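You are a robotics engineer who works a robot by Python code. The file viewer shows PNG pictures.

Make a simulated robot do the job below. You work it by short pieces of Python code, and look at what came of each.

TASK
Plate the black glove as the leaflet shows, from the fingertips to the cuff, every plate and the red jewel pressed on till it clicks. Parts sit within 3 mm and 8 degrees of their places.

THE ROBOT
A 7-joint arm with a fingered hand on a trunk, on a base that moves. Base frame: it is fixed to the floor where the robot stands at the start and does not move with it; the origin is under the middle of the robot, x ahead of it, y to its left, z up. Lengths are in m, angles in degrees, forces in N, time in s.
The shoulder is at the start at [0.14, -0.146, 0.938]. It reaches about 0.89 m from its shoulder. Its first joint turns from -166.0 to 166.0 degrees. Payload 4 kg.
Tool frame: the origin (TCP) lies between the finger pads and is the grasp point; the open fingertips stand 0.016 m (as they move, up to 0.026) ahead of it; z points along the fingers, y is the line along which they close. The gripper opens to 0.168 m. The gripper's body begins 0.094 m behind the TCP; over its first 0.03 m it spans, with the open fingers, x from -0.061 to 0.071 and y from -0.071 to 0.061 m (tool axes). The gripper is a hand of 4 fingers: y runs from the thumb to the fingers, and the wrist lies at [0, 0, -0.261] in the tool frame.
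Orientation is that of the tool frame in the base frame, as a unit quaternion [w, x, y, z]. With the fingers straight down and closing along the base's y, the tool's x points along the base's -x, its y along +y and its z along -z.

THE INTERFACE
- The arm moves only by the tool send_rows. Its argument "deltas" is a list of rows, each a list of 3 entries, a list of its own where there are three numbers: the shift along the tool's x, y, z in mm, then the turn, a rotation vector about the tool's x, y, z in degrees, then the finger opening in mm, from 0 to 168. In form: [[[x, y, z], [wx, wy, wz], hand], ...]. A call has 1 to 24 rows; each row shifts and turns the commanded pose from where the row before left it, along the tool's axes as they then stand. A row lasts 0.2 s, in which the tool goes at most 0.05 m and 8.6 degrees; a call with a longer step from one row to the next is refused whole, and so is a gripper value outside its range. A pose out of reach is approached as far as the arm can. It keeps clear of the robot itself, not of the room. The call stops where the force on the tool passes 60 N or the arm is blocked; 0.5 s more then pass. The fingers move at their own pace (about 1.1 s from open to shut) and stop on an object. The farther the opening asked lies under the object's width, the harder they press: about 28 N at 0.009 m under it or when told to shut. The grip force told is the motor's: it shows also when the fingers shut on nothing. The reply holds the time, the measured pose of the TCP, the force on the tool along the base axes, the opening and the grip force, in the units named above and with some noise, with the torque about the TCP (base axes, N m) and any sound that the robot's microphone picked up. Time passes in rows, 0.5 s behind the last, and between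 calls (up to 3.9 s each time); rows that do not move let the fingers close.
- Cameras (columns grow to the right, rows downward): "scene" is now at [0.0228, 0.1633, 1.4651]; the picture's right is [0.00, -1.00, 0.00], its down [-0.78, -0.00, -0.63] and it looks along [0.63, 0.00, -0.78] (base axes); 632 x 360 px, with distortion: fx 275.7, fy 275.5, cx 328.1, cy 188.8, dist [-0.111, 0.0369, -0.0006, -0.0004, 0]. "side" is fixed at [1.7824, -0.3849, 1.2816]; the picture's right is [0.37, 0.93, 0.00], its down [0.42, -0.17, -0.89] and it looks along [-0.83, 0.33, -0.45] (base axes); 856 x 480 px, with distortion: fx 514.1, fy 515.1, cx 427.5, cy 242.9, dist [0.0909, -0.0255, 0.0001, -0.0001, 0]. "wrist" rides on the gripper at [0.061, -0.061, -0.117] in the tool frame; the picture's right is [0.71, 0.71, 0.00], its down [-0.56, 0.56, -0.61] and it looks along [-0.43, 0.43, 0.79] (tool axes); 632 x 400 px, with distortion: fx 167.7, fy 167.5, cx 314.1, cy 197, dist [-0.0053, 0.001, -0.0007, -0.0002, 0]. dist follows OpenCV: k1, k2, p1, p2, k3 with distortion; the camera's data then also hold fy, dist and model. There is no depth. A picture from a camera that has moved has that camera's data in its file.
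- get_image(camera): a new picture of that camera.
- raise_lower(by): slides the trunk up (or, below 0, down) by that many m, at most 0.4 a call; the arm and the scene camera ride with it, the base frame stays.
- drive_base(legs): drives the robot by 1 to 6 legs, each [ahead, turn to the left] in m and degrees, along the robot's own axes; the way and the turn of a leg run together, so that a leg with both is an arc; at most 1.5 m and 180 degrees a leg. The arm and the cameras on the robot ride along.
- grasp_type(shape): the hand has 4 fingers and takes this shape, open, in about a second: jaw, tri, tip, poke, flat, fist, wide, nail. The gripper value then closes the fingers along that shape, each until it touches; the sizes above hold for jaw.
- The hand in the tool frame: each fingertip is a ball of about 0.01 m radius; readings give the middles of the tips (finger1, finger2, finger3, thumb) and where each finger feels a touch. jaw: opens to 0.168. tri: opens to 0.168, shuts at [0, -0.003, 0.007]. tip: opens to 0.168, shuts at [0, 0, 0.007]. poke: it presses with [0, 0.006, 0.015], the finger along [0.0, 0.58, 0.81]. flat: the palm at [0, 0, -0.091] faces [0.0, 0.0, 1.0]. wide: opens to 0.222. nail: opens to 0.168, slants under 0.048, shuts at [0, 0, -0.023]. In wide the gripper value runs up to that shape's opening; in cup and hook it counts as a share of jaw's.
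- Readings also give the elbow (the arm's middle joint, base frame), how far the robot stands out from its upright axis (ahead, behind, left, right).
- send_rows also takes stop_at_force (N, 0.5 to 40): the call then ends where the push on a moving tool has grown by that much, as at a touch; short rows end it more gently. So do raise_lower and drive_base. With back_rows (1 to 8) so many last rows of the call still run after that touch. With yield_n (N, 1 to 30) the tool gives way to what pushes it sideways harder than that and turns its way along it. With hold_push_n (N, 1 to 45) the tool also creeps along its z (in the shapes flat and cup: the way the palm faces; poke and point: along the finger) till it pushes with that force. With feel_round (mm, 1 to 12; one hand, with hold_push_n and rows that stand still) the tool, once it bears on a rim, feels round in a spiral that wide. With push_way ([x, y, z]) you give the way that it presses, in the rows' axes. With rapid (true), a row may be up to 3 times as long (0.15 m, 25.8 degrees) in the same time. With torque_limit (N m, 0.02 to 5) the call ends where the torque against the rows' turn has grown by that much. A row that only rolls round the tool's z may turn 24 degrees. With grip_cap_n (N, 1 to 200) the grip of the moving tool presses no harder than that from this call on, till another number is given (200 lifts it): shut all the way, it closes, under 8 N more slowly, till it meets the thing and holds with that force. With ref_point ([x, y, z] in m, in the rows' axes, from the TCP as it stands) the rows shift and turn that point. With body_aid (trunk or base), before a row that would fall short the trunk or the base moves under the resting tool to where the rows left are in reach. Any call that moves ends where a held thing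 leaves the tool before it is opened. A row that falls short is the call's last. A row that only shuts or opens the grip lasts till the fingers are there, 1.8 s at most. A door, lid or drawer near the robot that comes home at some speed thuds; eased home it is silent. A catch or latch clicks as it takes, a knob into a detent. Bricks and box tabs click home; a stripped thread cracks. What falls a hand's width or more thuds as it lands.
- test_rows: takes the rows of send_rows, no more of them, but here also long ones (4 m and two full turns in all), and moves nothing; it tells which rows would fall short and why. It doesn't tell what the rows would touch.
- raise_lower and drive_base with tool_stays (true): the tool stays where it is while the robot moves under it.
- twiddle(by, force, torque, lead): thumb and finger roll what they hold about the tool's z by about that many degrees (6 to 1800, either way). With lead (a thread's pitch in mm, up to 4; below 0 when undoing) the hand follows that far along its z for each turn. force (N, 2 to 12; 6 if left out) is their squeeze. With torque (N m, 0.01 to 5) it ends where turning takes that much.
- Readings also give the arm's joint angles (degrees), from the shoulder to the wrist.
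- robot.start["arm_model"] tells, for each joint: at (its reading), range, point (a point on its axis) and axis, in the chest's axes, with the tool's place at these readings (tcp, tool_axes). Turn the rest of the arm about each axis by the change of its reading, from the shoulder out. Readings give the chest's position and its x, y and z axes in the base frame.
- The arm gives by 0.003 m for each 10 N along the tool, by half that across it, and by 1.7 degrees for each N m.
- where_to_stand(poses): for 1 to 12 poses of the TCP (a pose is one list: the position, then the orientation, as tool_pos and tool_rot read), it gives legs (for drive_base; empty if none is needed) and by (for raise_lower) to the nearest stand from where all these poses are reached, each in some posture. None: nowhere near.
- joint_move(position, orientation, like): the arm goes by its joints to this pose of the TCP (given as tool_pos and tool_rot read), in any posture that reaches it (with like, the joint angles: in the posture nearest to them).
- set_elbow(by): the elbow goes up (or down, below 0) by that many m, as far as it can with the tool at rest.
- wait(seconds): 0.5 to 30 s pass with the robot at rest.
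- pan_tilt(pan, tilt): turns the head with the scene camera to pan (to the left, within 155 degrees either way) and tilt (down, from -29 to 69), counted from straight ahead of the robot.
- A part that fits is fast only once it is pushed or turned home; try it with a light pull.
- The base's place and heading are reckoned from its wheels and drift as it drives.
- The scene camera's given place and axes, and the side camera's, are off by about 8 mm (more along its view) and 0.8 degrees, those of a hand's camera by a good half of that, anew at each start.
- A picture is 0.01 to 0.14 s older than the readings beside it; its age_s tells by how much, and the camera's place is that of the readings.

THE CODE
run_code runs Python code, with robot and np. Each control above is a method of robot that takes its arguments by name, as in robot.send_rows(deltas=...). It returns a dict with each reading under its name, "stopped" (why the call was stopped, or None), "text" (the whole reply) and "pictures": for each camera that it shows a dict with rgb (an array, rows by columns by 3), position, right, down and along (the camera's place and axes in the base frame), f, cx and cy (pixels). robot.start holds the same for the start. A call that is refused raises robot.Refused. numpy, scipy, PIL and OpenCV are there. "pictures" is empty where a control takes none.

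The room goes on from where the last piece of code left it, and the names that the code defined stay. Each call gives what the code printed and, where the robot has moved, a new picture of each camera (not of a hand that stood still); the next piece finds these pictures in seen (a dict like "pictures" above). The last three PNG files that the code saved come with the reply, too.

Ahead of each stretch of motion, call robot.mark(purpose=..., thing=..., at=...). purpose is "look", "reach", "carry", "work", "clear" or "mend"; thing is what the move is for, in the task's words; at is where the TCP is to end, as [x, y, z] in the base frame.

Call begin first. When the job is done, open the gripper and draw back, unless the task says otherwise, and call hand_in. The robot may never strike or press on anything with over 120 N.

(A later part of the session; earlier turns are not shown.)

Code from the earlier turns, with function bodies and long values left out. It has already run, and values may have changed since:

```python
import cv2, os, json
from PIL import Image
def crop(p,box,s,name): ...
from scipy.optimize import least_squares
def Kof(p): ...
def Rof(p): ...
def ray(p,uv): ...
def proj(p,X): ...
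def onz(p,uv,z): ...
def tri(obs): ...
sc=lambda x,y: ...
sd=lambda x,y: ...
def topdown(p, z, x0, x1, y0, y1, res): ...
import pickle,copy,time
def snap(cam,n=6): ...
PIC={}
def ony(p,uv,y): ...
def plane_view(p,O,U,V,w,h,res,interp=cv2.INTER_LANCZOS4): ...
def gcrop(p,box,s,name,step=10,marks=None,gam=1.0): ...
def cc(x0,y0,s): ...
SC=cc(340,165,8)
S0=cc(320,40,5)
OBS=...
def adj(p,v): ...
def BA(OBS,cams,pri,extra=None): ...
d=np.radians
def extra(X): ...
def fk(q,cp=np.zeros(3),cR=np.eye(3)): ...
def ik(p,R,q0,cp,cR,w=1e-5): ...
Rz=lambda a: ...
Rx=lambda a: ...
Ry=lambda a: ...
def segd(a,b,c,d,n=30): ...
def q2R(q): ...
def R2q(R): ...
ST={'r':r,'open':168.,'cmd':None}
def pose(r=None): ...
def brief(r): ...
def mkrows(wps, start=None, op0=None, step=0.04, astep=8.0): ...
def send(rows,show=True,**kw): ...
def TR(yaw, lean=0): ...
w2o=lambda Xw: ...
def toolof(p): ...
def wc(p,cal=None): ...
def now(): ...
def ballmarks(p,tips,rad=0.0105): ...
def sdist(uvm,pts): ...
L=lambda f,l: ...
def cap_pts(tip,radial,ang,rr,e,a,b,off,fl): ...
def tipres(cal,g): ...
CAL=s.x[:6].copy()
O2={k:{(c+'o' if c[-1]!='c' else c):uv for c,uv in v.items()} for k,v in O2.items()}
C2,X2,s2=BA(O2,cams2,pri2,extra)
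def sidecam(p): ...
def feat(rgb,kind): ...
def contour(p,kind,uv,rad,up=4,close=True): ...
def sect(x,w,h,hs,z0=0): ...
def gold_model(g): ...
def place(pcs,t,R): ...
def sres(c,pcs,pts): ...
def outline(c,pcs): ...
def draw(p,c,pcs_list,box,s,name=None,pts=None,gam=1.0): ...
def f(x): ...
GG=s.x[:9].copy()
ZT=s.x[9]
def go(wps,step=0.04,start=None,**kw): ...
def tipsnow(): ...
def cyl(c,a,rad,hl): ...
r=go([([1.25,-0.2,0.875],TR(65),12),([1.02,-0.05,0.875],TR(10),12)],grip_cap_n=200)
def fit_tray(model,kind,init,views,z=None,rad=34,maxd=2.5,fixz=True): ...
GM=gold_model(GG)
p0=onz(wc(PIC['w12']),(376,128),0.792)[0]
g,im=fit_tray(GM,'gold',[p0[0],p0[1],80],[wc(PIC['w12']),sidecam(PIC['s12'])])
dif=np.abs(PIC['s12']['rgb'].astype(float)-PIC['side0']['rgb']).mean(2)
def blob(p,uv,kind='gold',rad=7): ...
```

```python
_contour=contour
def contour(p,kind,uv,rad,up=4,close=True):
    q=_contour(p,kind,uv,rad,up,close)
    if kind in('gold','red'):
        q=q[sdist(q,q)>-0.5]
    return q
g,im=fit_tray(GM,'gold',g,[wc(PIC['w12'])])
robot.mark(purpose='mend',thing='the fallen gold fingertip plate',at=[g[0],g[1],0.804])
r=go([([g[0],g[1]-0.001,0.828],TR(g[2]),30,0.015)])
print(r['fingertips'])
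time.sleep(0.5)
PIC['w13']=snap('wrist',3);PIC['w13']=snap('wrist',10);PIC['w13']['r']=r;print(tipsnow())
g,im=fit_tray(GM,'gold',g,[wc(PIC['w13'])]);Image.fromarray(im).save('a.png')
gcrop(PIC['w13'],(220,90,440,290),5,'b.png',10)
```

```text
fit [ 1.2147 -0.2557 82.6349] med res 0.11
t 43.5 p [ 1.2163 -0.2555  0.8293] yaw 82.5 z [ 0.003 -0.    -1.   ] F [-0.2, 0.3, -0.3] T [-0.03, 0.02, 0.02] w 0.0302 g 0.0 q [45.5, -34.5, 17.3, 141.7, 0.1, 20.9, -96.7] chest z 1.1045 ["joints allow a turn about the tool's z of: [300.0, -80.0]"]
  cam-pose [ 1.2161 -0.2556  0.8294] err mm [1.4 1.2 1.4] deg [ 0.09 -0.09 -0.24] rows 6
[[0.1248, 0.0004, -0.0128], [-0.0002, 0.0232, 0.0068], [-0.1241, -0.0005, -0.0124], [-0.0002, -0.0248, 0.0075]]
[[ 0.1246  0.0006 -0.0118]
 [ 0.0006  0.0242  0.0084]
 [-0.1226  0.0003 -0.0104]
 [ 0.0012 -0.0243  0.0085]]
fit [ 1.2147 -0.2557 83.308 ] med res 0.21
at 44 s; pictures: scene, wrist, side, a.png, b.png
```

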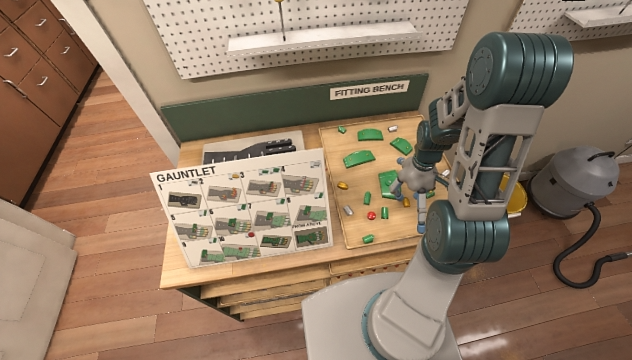

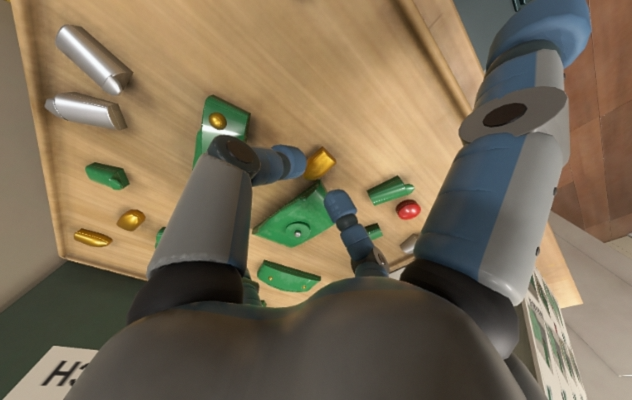

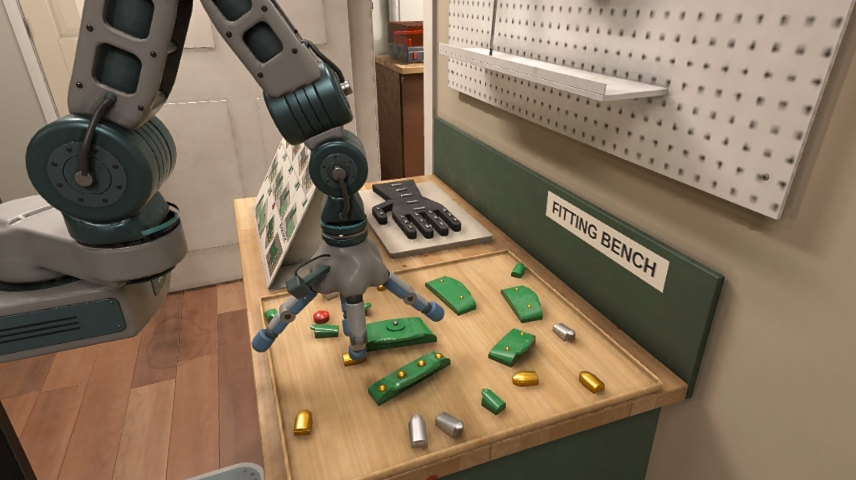

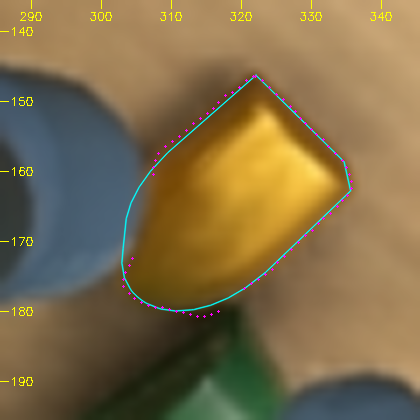

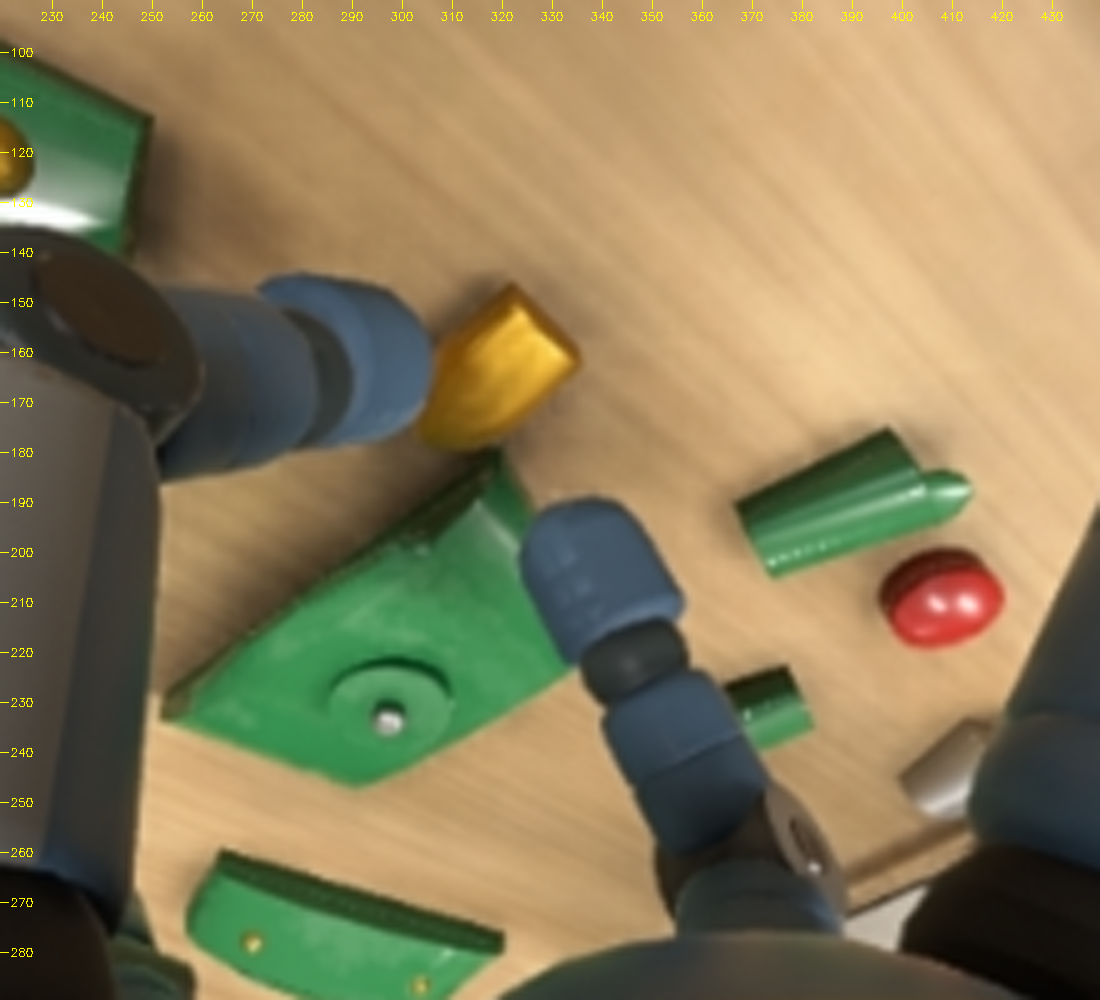

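```python
ZG=0.8042
def fwd(yaw): return np.array([np.cos(np.radians(yaw)),np.sin(np.radians(yaw)),0])
T=np.r_[g[:2],ZG]-0.0015*fwd(g[2])
r=go([(T+[0,0,0.004],TR(g[2]),30,0.008),(T,TR(g[2]),30,0.002)])
r=send([[[0,0,0],[0,0,0],0]],grip_cap_n=4);print(r['fingertips'],r.get('touch'))
PIC['w14']=snap('wrist',6);PIC['w14']['r']=r
robot.mark(purpose='carry',thing='the first gold fingertip plate',at=[0.885,0.07,0.836])
r=send([[[0,0,-6],[0,0,0],0],[[0,0,-12],[0,0,0],0],[[0,0,-14],[0,0,0],0]])
print(r['fingertips'],r.get('touch'))
PIC['w15']=snap('wrist',10);PIC['w15']['r']=r;print(tipsnow())
t0,R0=toolof(PIC['w14']);t1,R1=toolof(PIC['w15']);print(t0,t1)
pc=place(GM,np.r_[g[:2],ZT],Rz(g[2]))
a=draw(PIC['w14'],wc(PIC['w14']),[pc],(280,140,360,220),9)
b=draw(PIC['w15'],wc(PIC['w15']),[[(q-t0)@R0@R1.T+t1 for q in pc]],(280,140,360,220),9)
Image.fromarray(np.hstack([a,b])).save('a.png')
```

```text
t 44.9 p [ 1.2154 -0.2589  0.8055] yaw 83.3 z [ 0.001  0.001 -1.   ] F [-0.4, -0.3, 3.5] T [-0.01, -0.04, -0.01] w 0.0305 g 0.1 q [49.7, -40.9, 24.4, 139.8, 0.0, 15.8, -95.1] chest z 1.1063 ['touch: [-, [-0.0003, 0.0243, 0.0177], -, [-0.0001, -0.0256, 0.0182]]', "joints allow a turn about the tool's z of: [300.0, -80.0]"]
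  cam-pose [ 1.214  -0.2584  0.8044] err mm [-0.5 -1.2  0.2] deg [-0.    0.03 -0.04] rows 5
t 45.6 p [ 1.2157 -0.2586  0.8059] yaw 83.3 z [ 0.003  0.003 -1.   ] F [0.3, -0.8, 3.7] T [-0.02, 0.02, -0.02] w 0.0164 g 1.8 q [49.6, -40.9, 24.3, 139.8, 0.1, 15.9, -95.1] chest z 1.1063 ['mean force: [0.11, -0.3, 3.43]', 'touch: [-, [-0.0006, 0.0171, 0.0155], -, [0.0003, -0.0147, 0.0152]]', "joints allow a turn about the tool's z of: [300.0, -80.0]"]
[[0.1248, 0.0004, -0.0128], [-0.0002, 0.0191, 0.0067], [-0.1241, -0.0005, -0.0124], [0.0, -0.0173, 0.0071]] [None, [-0.0006, 0.0171, 0.0155], None, [0.0003, -0.0147, 0.0152]]
t 46.7 p [ 1.2139 -0.2587  0.835 ] yaw 83.3 z [ 0.001  0.001 -1.   ] F [-0.3, -0.2, -0.9] T [0.0, 0.0, 0.01] w 0.0165 g 3.9 q [52.9, -45.8, 17.6, 139.2, 0.0, 23.1, -93.4] chest z 1.106 ['touch: [-, [0.0002, 0.0109, 0.0087], -, [0.0003, -0.0093, 0.0084]]', "joints allow a turn about the tool's z of: [300.0, -80.0]"]
[[0.1103, -0.0004, -0.002], [0.0003, 0.0183, 0.0067], [-0.109, -0.0004, -0.002], [0.0005, -0.0155, 0.0054]] [None, [0.0002, 0.0109, 0.0087], None, [0.0003, -0.0093, 0.0084]]
[[ 0.109   0.0011 -0.0024]
 [-0.0006  0.0191  0.0065]
 [-0.1105  0.0008 -0.0025]
 [-0.0006 -0.0152  0.0056]]
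[ 1.2142 -0.2582  0.8047] [ 1.2148 -0.2588  0.8346]
at 47 s; pictures: scene, wrist, side, a.png
```

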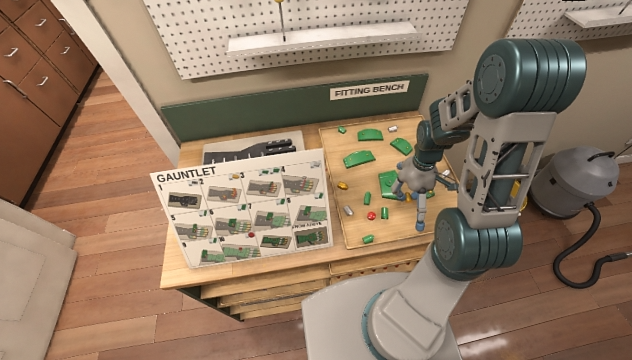

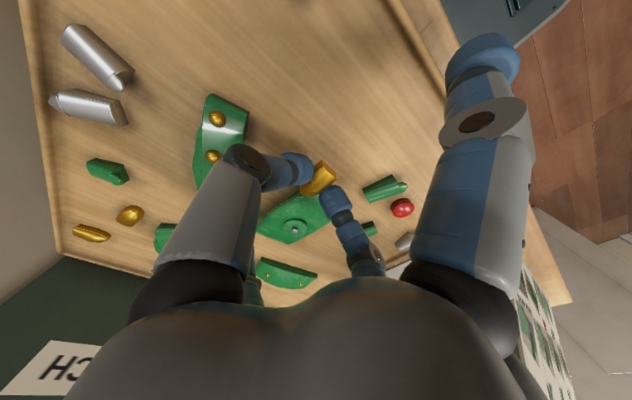

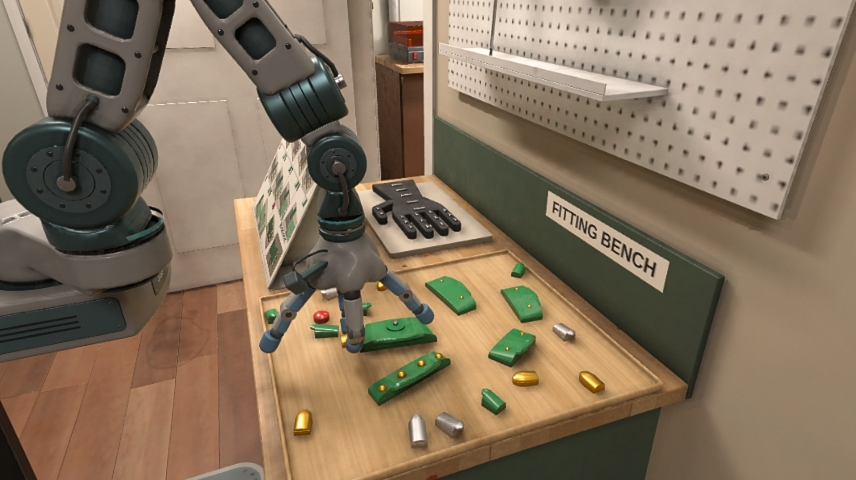

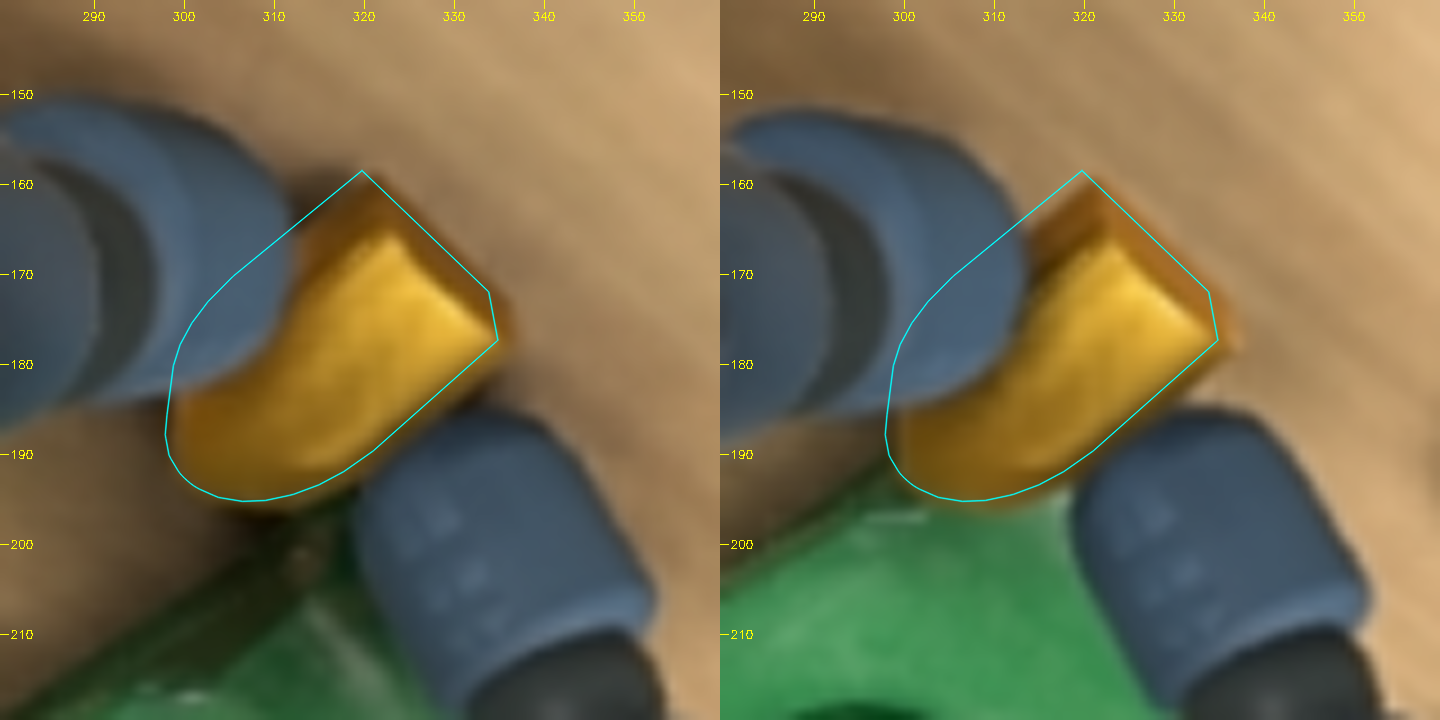

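```python
ZG=0.8052;YG=-2.85
r=go([([1.18,-0.21,0.868],TR(70),0),([0.92,0.005,0.868],TR(YG),0)],step=0.035)
print(r['fingertips'],r.get('touch'))
PIC['w16']=snap('wrist',3);PIC['w16']=snap('wrist',14);PIC['w16']['r']=r;PIC['s16']=snap('side',5);PIC['c16']=snap('scene',3)
gcrop(PIC['w16'],(260,20,470,240),6,'a.png',10,gam=0.7)
gcrop(PIC['s16'],(300,20,540,270),4,'b.png',20)
```

```text
t 49.8 p [0.9188 0.0052 0.8699] yaw -2.5 z [-0.004  0.004 -1.   ] F [-0.4, 0.6, 0.1] T [-0.03, 0.01, 0.02] w 0.0165 g 4.3 q [1.7, -20.5, 44.4, 81.1, -0.2, 54.3, 18.4] chest z 1.1061 ['touch: [-, [0.0005, 0.0101, 0.0092], -, [-0.0005, -0.0098, 0.0085]]', "joints allow a turn about the tool's z of: [160.0, -190.0]"]
  cam-pose [0.9189 0.0059 0.8707] err mm [-1.1  0.9  2.7] deg [0.18 0.09 0.23] rows 12
[[0.1069, -0.0002, 0.0002], [0.0002, 0.0168, 0.0064], [-0.1074, -0.0005, 0.0003], [0.0, -0.0173, 0.008]] [None, [0.0005, 0.0101, 0.0092], None, [-0.0005, -0.0098, 0.0085]]
at 50 s; pictures: scene, wrist, side, a.png, b.png
```

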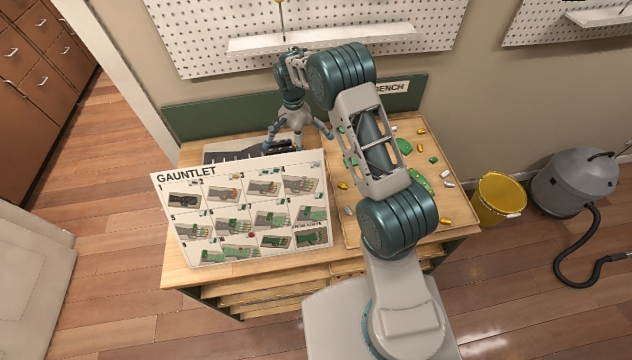

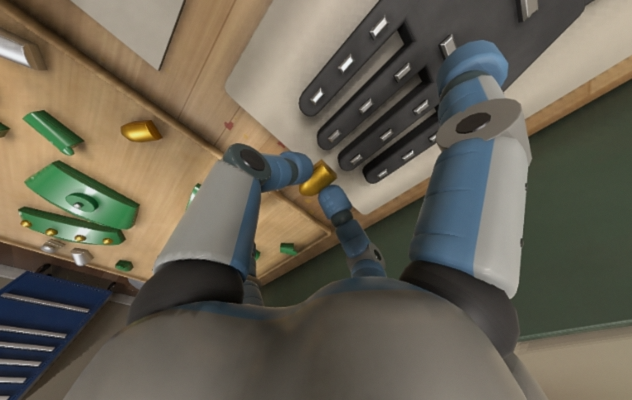

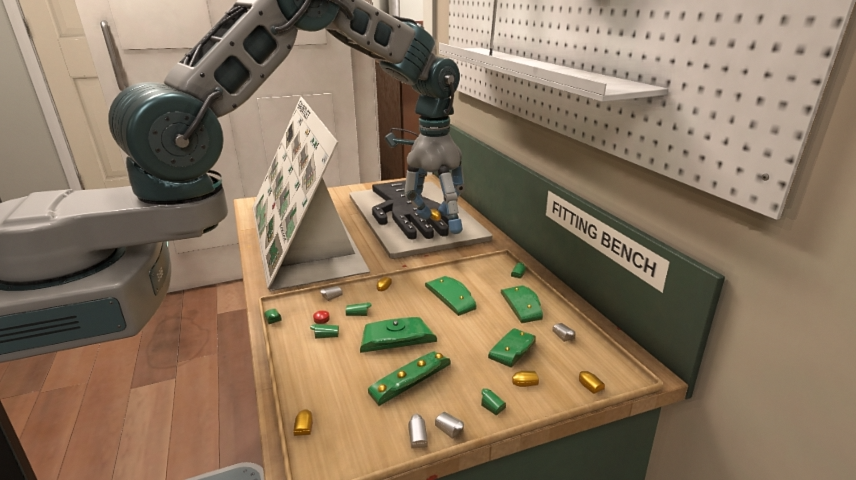

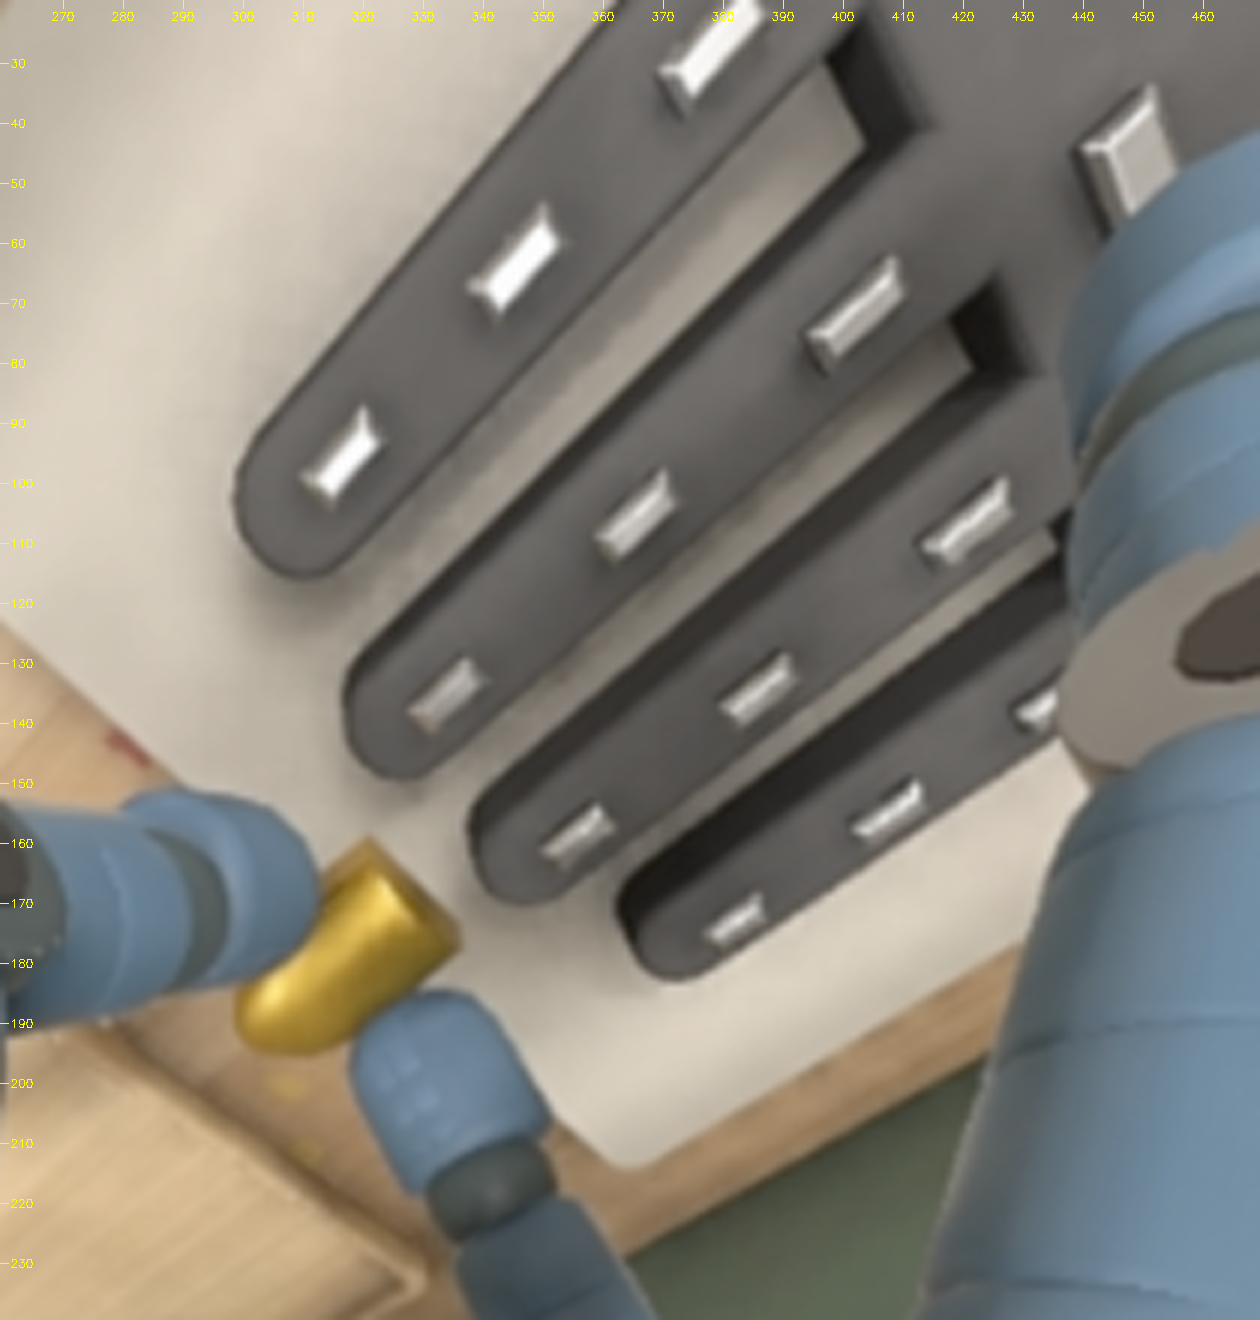

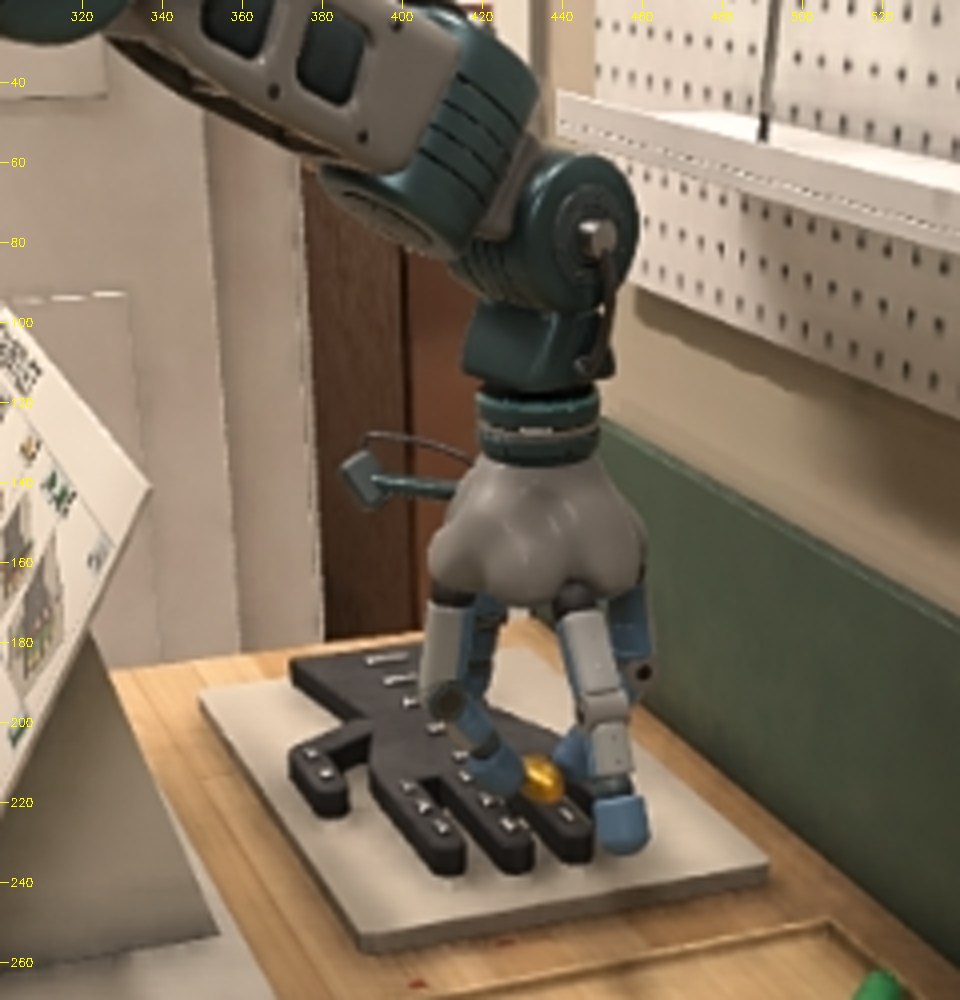

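```python
gcrop(PIC['w16'],(0,100,180,290),7,'a.png',10)
im=topdown(wc(PIC['w16']),0.821,0.77,0.96,-0.11,0.14,0.0002);Image.fromarray((255*(im/255.)**0.7).astype(np.uint8)).save('b.png')
```

```text
at 50 s; pictures: a.png, b.png
```

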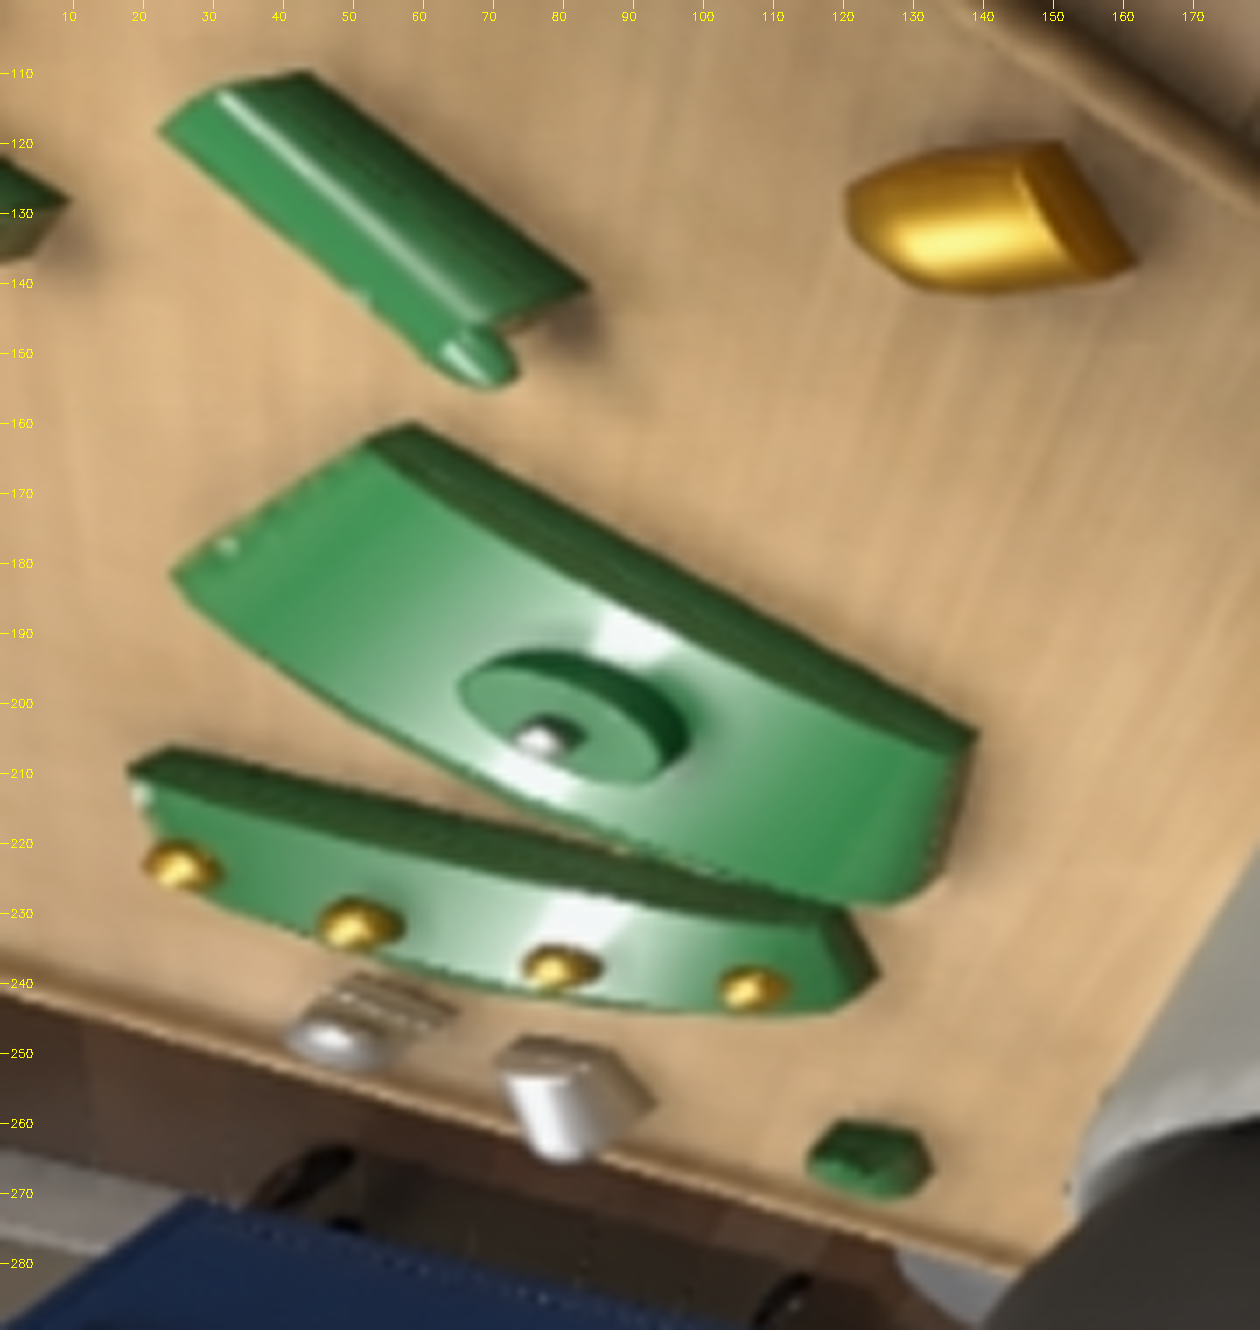

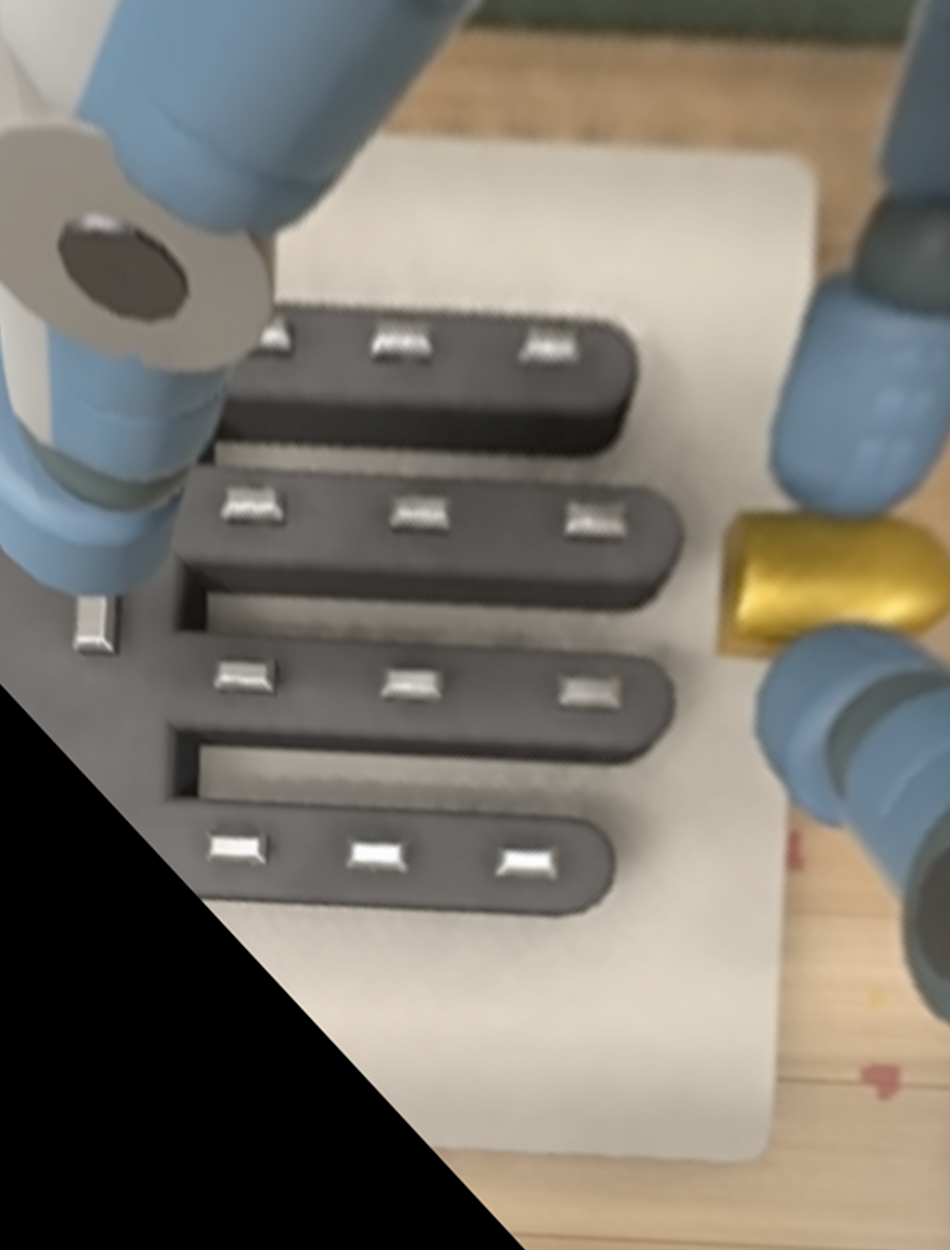

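```python
c16=wc(PIC['w16']);tp=lambda x,y:proj(c16,[0.77+x*0.0002,0.14-y*0.0002,0.821])[0]
A16=cc(0,100,7);a12=cc(220,40,5);a13=cc(220,90,5)
O3={k:{(c[:-1] if c[-1]=='c' else c):uv for c,uv in v.items()} for k,v in O2.items()}
def add(k,c,uv): O3.setdefault(k,{})[c]=uv
for k,v in {'l1':(550,343),'l2':(402,339),'r1':(596,516),'r2':(420,510),'r3':(253,501),'m1':(590,688),'m2':(412,681),'m3':(245,673),'i1':(527,860),'i2':(377,853),'i3':(237,845)}.items(): add(k,'w16',tp(*v))
for k,v in {'i3':(497,412),'i2':(527,451),'i1':(567,492),'m3':(613,392),'m2':(654,439),'m1':(708,487),'r2':(774,418),'l2':(877,397)}.items(): add(k,'side0o',SC(*v))
for k,v in {'l2':(214,469),'r2':(262,465),'m1':(303,433),'m2':(310,465),'m3':(317,495),'i1':(354,444),'i2':(359,470),'i3':(365,498)}.items(): add(k,'scene0o',S0(*v))
for k,v in {'k4':(182,866),'k3':(360,925),'k2':(562,966),'k1':(755,988),'stud':(540,741)}.items(): add(k,'w16',A16(*v))
add('boardBR','w16',tp(817,158));add('boardFR','w16',tp(768,1163))
for k,v in {'k4':(373,340),'k3':(360,511),'stud':(712,800)}.items(): add(k,'w12',a12(*v))
add('stud','w13',a13(388,720));add('jewel','w13',a13(942,598))
FREE=['side0o','scene0o','scene2o','scene3o','wrist3o'];WV=['wrist4','w6','w8','w12','w13','w16']
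def BA2(O3,FREE,WV,sp=0.0006,sa=0.08):
    names=[k for k in O3 if len(O3[k])>1];cams=FREE+WV;n=len(cams)
    base={c:(C2[c] if c in C2 else PIC[c]) for c in FREE}
    X0=np.array([X2[k] if k in X2 else tri([((base[c] if c in FREE else wc(PIC[c])),uv) for c,uv in O3[k].items()])[0] for k in names])
    idx={c:[i for i,k in enumerate(names) if c in O3[k]] for c in cams};UV={c:np.array([O3[names[i]][c] for i in idx[c]]) for c in cams}
    def un(x):
        cal=x[:6];Cc={c:adj(base[c] if c in FREE else wc(PIC[c],cal),x[6+6*i:12+6*i]) for i,c in enumerate(cams)}
        return cal,Cc,x[6+6*n:].reshape(-1,3)
    def f(x):
        cal,Cc,Xs=un(x);res=[(cal-CAL0)/np.array([.0007]*3+[d(.25)]*3)]
        for i,c in enumerate(cams):
            res.append(((proj(Cc[c],Xs[idx[c]])-UV[c])/0.45).ravel())
            res.append(x[6+6*i:12+6*i]/np.array([.02]*3+[d(1)]*3 if c in FREE else [sp]*3+[d(sa)]*3))
        D=dict(zip(names,Xs));res.append(extra(D))
        pz=np.array([D[k][2] for k in D if len(k)==2 and k[0] in 'lrmi' and k[1] in '123']);res.append((pz-pz.mean())/0.0003)
        return np.concatenate(res)
    s=least_squares(f,np.r_[CAL,np.zeros(6*n),X0.ravel()],loss='soft_l1',x_scale=0.001)
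    cal,Cc,Xs=un(s.x);print('cost',s.cost,'cal',cal[:3]*1000,np.degrees(cal[3:]));print(s.x[6:6+6*n].reshape(n,6)*[1000,1000,1000,57.3,57.3,57.3])
    return cal,Cc,dict(zip(names,Xs))
CAL0=CAL.copy()
cal,C3,X3=BA2(O3,FREE,WV)
for k in X3:
    if len(k)<=3 or k in('stud','bar1','bar5','boardBR','boardFR','benchFR','shelfL_low'): print(k,X3[k],{c:np.round(proj(C3[c],X3[k])[0]-uv,1).tolist() for c,uv in O3[k].items() if c[0]=='w' and c!='wrist3o'})
```

```text
cost 53.92081164234614 cal [-7.5654  4.438   6.0686] [-0.4614 -0.1376 -0.3782]
[[ 0.3791  0.8009  1.4298  0.0255  0.0094  0.0128]
 [-8.2352  3.9481  3.3059  0.012   0.0285  0.0004]
 [-4.1941 -0.8565  2.4802  0.0486  0.0422  0.0505]
 [-3.0818 -1.289   2.5408  0.0502  0.0549  0.0464]
 [-0.9575  0.3756  0.6009  0.085   0.1002  0.029 ]
 [ 0.0352  0.1897  0.1346  0.057   0.0048 -0.0167]
 [-0.8411  0.199   0.6289  0.0249  0.046   0.007 ]
 [-0.0544 -0.2562 -0.1477 -0.017  -0.0002  0.0047]
 [ 0.6051 -0.2385  0.0376 -0.0111 -0.0244 -0.0045]
 [ 0.1219  0.0803 -0.1642 -0.0034 -0.0077 -0.0127]
 [-0.0242  0.0053 -0.3627  0.0048  0.0458  0.0242]]
shelfL_low [0.7689 0.084  1.1506] {}
s1 [1.0669 0.1743 0.9347] {}
s2 [1.0678 0.1736 0.8843] {}
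s3 [1.3674 0.1598 0.935 ] {}
s4 [1.3685 0.1585 0.8864] {}
boardBR [0.9443 0.1331 0.7952] {'wrist4': [-0.6, -0.1], 'w16': [-0.1, -0.8]}
boardFR [ 0.9338 -0.0991  0.7947] {'wrist4': [0.1, 0.6], 'w16': [-0.1, 0.0]}
benchFR [ 1.4131 -0.4055  0.7776] {'wrist4': [-0.0, 0.0]}
stud [ 1.1848 -0.18    0.8114] {'wrist4': [-0.0, -0.4], 'w8': [-0.1, 0.1], 'w6': [-0.0, -0.0], 'w16': [0.1, -0.2], 'w12': [0.0, 0.0], 'w13': [-0.0, -0.2]}
k1 [ 1.2751 -0.1466  0.8019] {'wrist4': [0.0, 0.1], 'w8': [0.0, 0.0], 'w6': [-0.1, -0.1], 'w16': [-0.2, 0.2]}
k2 [ 1.2845 -0.178   0.8062] {'wrist4': [0.0, -0.2], 'w8': [0.1, -0.1], 'w6': [0.1, 0.2], 'w16': [-0.0, 0.0]}
k3 [ 1.2948 -0.2117  0.8064] {'wrist4': [0.1, -0.0], 'w8': [-0.1, -0.1], 'w6': [0.1, 0.2], 'w16': [-0.1, -0.1], 'w12': [-0.1, 0.2]}
k4 [ 1.304  -0.243   0.8021] {'wrist4': [-0.0, -0.1], 'w8': [0.2, 0.0], 'w6': [0.1, 0.3], 'w16': [0.3, 0.0], 'w12': [-0.1, -0.4]}
g_r [ 1.3489 -0.2681  0.7907] {'wrist4': [-0.5, 0.1]}
g_l [ 1.0334 -0.1475  0.7913] {'wrist4': [-0.1, 0.1]}
s_l [ 1.0265 -0.244   0.7927] {'wrist4': [-0.1, -0.1]}
m_r [ 1.3775 -0.1155  0.7926] {'wrist4': [-0.2, 0.2]}
m_a [ 1.0976 -0.2158  0.7925] {'wrist4': [0.0, 0.1]}
m_b [ 1.1345 -0.2802  0.7924] {'wrist4': [-0.2, 0.1]}
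l1 [0.8805 0.0734 0.8192] {'w16': [0.1, 0.1]}
l3 [0.8213 0.0754 0.8193] {}
r1 [0.8897 0.0379 0.8193] {'w16': [-0.1, -0.2]}
r3 [0.8204 0.0413 0.8193] {'w16': [0.1, 0.0]}
bar1 [0.7878 0.0259 0.8187] {}
bar5 [0.6171 0.0341 0.8194] {}
th1 [ 0.7797 -0.0641  0.8185] {}
th2 [ 0.7497 -0.0627  0.8195] {}
l2 [0.8505 0.0742 0.8192] {'w16': [0.0, 0.1]}
r2 [0.8542 0.0396 0.8193] {'w16': [0.1, 0.1]}
m1 [0.8886 0.0037 0.8193] {'w16': [0.1, 0.2]}
m2 [0.8526 0.0048 0.8193] {'w16': [-0.0, -0.0]}
m3 [0.8189 0.0063 0.8193] {'w16': [-0.0, -0.0]}
i1 [ 0.8759 -0.0313  0.8193] {'w16': [0.0, 0.1]}
i2 [ 0.8456 -0.03    0.8193] {'w16': [-0.1, -0.0]}
i3 [ 0.8173 -0.0284  0.8192] {'w16': [-0.0, -0.0]}
at 50 s; pictures: none, as the robot has not moved
```

```python
CAL=cal.copy();SIDE=dict(C3['side0o']);PEG={k:X3[k].copy() for k in X3 if (len(k)==2 and k[0] in 'lrmi' and k[1] in '123') or k[:2]=='th' or k[:3]=='bar'}
def notfinger(p,pts,cen):
    # drop outline points whose outer side is a blue fingertip
    f=cv2.GaussianBlur(p['rgb'].astype(np.float32),(0,0),0.7);blue=((f[...,2]-f[...,0])/(f.max(2)+8)>0.16)&(f[...,2]>f[...,1]*1.03)
    blue=cv2.dilate(blue.astype(np.uint8),cv2.getStructuringElement(cv2.MORPH_ELLIPSE,(7,7)))
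    return pts[blue[np.round(pts[:,1]).astype(int),np.round(pts[:,0]).astype(int)]==0]
HF=np.diag([-1.,1,-1])   # plate frame in the tool frame when square
def inhand_T(h):  # h: x,y,z (plate origin in tool), yaw,pitch,roll (deg)
    return np.array(h[:3]),HF@Rz(h[3])@Ry(h[4])@Rx(h[5])
def fit_hand(p,model,kind,h0,sig=(.004,.002,.0004,6,3,2),rad=36,name=None,pts=None):
    c=wc(p);t,R=toolof(p);h0=np.array(h0,float);sc_=np.array([1,1,1,1000,1000,1000.])
    def W(h):
        a,B=inhand_T(h);return place(model,t+R@a,R@B)
    u=proj(c,np.vstack(W(h0)).mean(0))[0]
    if pts is None: pts=notfinger(p,contour(p,kind,u,rad),u)
    f=lambda x:np.r_[sres(c,W(x*sc_),pts),(x*sc_-h0)/np.array(sig)*0.6]
    s=least_squares(f,h0/sc_,x_scale=0.001,loss='soft_l1',f_scale=0.5);s=least_squares(f,s.x,x_scale=0.001,loss='cauchy',f_scale=0.6)
    h=s.x*sc_;u=u.astype(int)
    im=draw(p,c,[W(h)],(u[0]-rad,u[1]-rad,u[0]+rad,u[1]+rad),max(2,640//(2*rad)),name,pts)
    print('in hand mm',(h[:3]*1000).round(1),'deg',h[3:].round(1),'res',np.median(np.abs(s.fun[:-6])).round(2),len(pts))
    return h,im
# refit the gold model with the new mount
V_=[('w8',[1.349,-0.267,86]),('w9',[1.349,-0.267,86]),('w8',[1.309,-0.349,161]),('w12',[1.2147,-0.2557,83]),('w16',[1.034,-0.149,-43]),('w13',[1.2147,-0.2557,83]),('S',[1.349,-0.267,86]),('S',[1.309,-0.349,161]),('S',[1.394,0.027,186]),('S',[1.354,-0.051,-104])]
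VC=[sidecam(PIC['side0']) if k=='S' else wc(PIC[k]) for k,_ in V_]
VP=[notfinger(c,contour(c,'gold',proj(c,[*g_[:2],0.792])[0],32),None) for c,(k,g_) in zip(VC,V_)]
def f(x):
    m=gold_model(x[:9]);return np.concatenate([sres(c,place(m,np.r_[x[9+3*i:11+3*i],0.7862],Rz(x[11+3*i]*1000)),q) for i,(c,q) in enumerate(zip(VC,VP))])
s=least_squares(f,np.r_[GG,np.concatenate([np.array(g_)/[1,1,1000] for _,g_ in V_])],x_scale=0.001,loss='soft_l1',f_scale=0.3)
GG=s.x[:9].copy();GM=gold_model(GG);ZT=0.7862;print(GG*1000,np.median(np.abs(s.fun)));print(s.x[9:].reshape(-1,3)*[1,1,1000])
h15,a=fit_hand(PIC['w15'],GM,'gold',[-0.0015,0.001,0.0185,0,0,0])
h,b=fit_hand(PIC['w16'],GM,'gold',[-0.0015,0.0,0.0185,0,0,0])
Image.fromarray(np.hstack([a,b])).save('a.png')
```

```text
[33.985  16.7102  9.3019 10.0934 11.9258 14.7029  7.8703  5.9671  2.0818] 0.142900374542279
[[   1.3492   -0.2664   85.2928]
 [   1.3492   -0.2663   85.1755]
 [   1.3082   -0.3484  161.5167]
 [   1.2145   -0.2551   84.0494]
 [   1.0355   -0.1496  -41.9465]
 [   1.2146   -0.2551   83.0584]
 [   1.3499   -0.2666   86.5082]
 [   1.3096   -0.3483  161.1962]
 [   1.394     0.0269  185.9595]
 [   1.3551   -0.0526 -105.8946]]
in hand mm [-2.4  1.1 18.7] deg [-1.5  1.9 -0.9] res 0.17 62
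in hand mm [-5.8  3.5 23.6] deg [-0.5 -1.9  0.5] res 0.19 60
at 50 s; pictures: a.png
```

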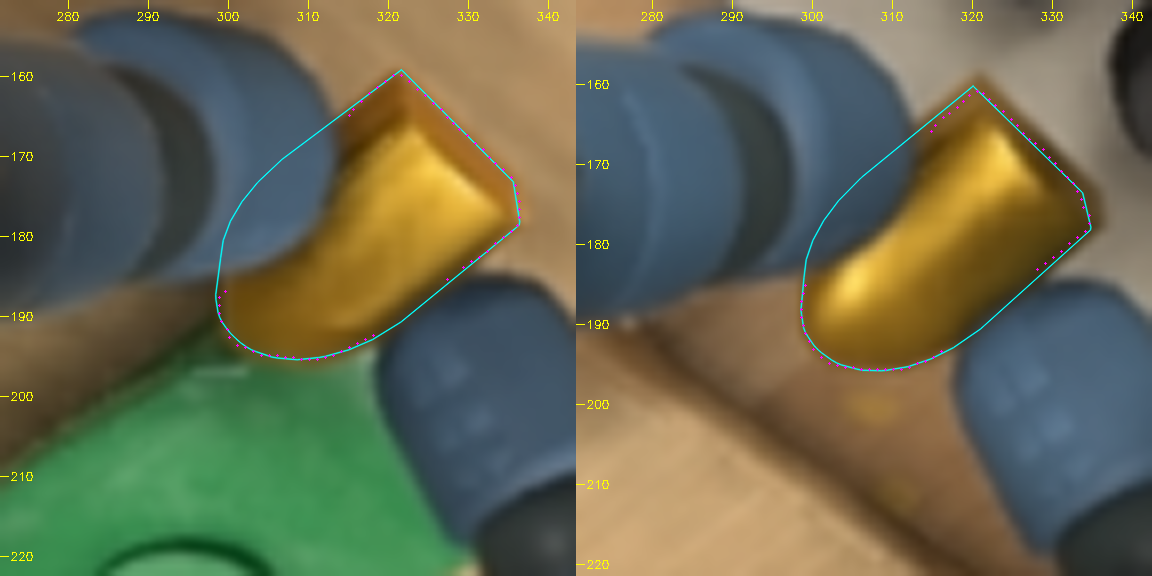

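```python
from scipy.ndimage import map_coordinates,gaussian_filter1d
def refine(p,q,nrm,w=1.6,ming=5):
    im=p['rgb'].astype(np.float32);ts=np.arange(-w-1,w+1.01,0.2);tg=np.c_[-nrm[:,1],nrm[:,0]];pr=0
    for o in (-0.8,0,0.8):
        xy=q[:,None]+ts[None,:,None]*nrm[:,None]+o*tg[:,None]
        pr=pr+cv2.remap(im,xy[...,0].astype(np.float32),xy[...,1].astype(np.float32),cv2.INTER_CUBIC)/3
    gr=np.linalg.norm(gaussian_filter1d(pr,2.0,axis=1,order=1,mode='nearest'),axis=2)/0.2
    g2=gr[:,5:-5];j=g2.argmax(1);ok=(j>0)&(j<g2.shape[1]-1)&(g2.max(1)>ming);j=j+5;i=np.arange(len(q))
    a,b,c=gr[i,j-1],gr[i,j],gr[i,j+1];off=np.clip(0.5*(a-c)/(a-2*b+c-1e-9),-1,1)
    return (q+(ts[j]+0.2*off)[:,None]*nrm)[ok]
def contour(p,kind,uv,rad,up=4,close=True):
    q=_contour(p,kind,uv,rad,up,close)
    sm=gaussian_filter1d(q,1.5,axis=0,mode='wrap');tg=np.roll(sm,-1,0)-np.roll(sm,1,0);tg/=np.linalg.norm(tg,axis=1,keepdims=True)+1e-9;n=np.c_[tg[:,1],-tg[:,0]]
    if kind in('gold','red'):
        k=sdist(q,q)>-0.6;q=q[k];n=n[k]
    return refine(p,q,n)
def rob(r,c=0.5): return np.sign(r)*c*np.sqrt(np.log1p((r/c)**2))
def fit_hand(p,model,kind,h0,sig=(.004,.002,.0003,6,3,2),rad=36,name=None,pts=None):
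    c=wc(p);t,R=toolof(p);h0=np.array(h0,float);sc_=np.array([1,1,1,1000,1000,1000.])
    def W(h):
        a,B=inhand_T(h);return place(model,t+R@a,R@B)
    u=proj(c,np.vstack(W(h0)).mean(0))[0]
    if pts is None: pts=notfinger(p,contour(p,kind,u,rad),u)
    x=h0/sc_
    for cs in (2,0.6):
        s=least_squares(lambda x:np.r_[rob(sres(c,W(x*sc_),pts),cs),(x*sc_-h0)/np.array(sig)*1.0],x,x_scale=0.001);x=s.x
    h=s.x*sc_;u=u.astype(int)
    im=draw(p,c,[W(h)],(u[0]-rad,u[1]-rad,u[0]+rad,u[1]+rad),max(2,640//(2*rad)),name,pts)
    print('in hand mm',(h[:3]*1000).round(1),'deg',h[3:].round(1),'res',np.median(np.abs(s.fun[:-6])).round(2),len(pts))
    return h,im
VP=[notfinger(c,contour(c,'gold',proj(c,[*g_[:2],0.792])[0],32),None) for c,(k,g_) in zip(VC,V_)]
s=least_squares(lambda x:rob(f(x),0.6),s.x,x_scale=0.001)
GG=s.x[:9].copy();GM=gold_model(GG);print(GG*1000,np.median(np.abs(s.fun)));print(s.x[9:].reshape(-1,3)*[1,1,1000])
h15,a=fit_hand(PIC['w15'],GM,'gold',[-0.0015,0.001,0.0185,0,0,0])
h,b=fit_hand(PIC['w16'],GM,'gold',[-0.0015,0.0,0.0185,0,0,0])
Image.fromarray(np.hstack([a,b])).save('a.png')
ims=[]
for i in (0,2,3,4,6,7,8,9):
    c=VC[i];x=s.x[9+3*i:12+3*i];u=proj(c,[*x[:2],0.792])[0].astype(int)
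    ims.append(draw(c,c,[place(GM,np.r_[x[:2],ZT],Rz(x[2]*1000))],(u[0]-24,u[1]-24,u[0]+24,u[1]+24),8,pts=VP[i]))
Image.fromarray(np.vstack([np.hstack(ims[:4]),np.hstack(ims[4:])])).save('b.png')
```

```text
[34.2613 18.0084  9.6531 10.428  11.3126 14.633   7.3633  6.6949  1.7771] 0.09594189288749849
[[   1.3488   -0.2663   86.1259]
 [   1.3493   -0.2666   85.5941]
 [   1.3081   -0.3484  160.8383]
 [   1.2144   -0.2549   82.7362]
 [   1.0357   -0.1498  -41.6348]
 [   1.2145   -0.2552   82.5766]
 [   1.3497   -0.2664   85.536 ]
 [   1.3093   -0.3481  161.1014]
 [   1.3936    0.0273  186.0251]
 [   1.3549   -0.0526 -104.1946]]
in hand mm [-2.6  1.7 18.5] deg [ 0.   0.4 -0.5] res 0.15 59
in hand mm [-2.7  1.  18.5] deg [-0.4 -0.  -0.1] res 0.09 37
at 50 s; pictures: a.png, b.png
```

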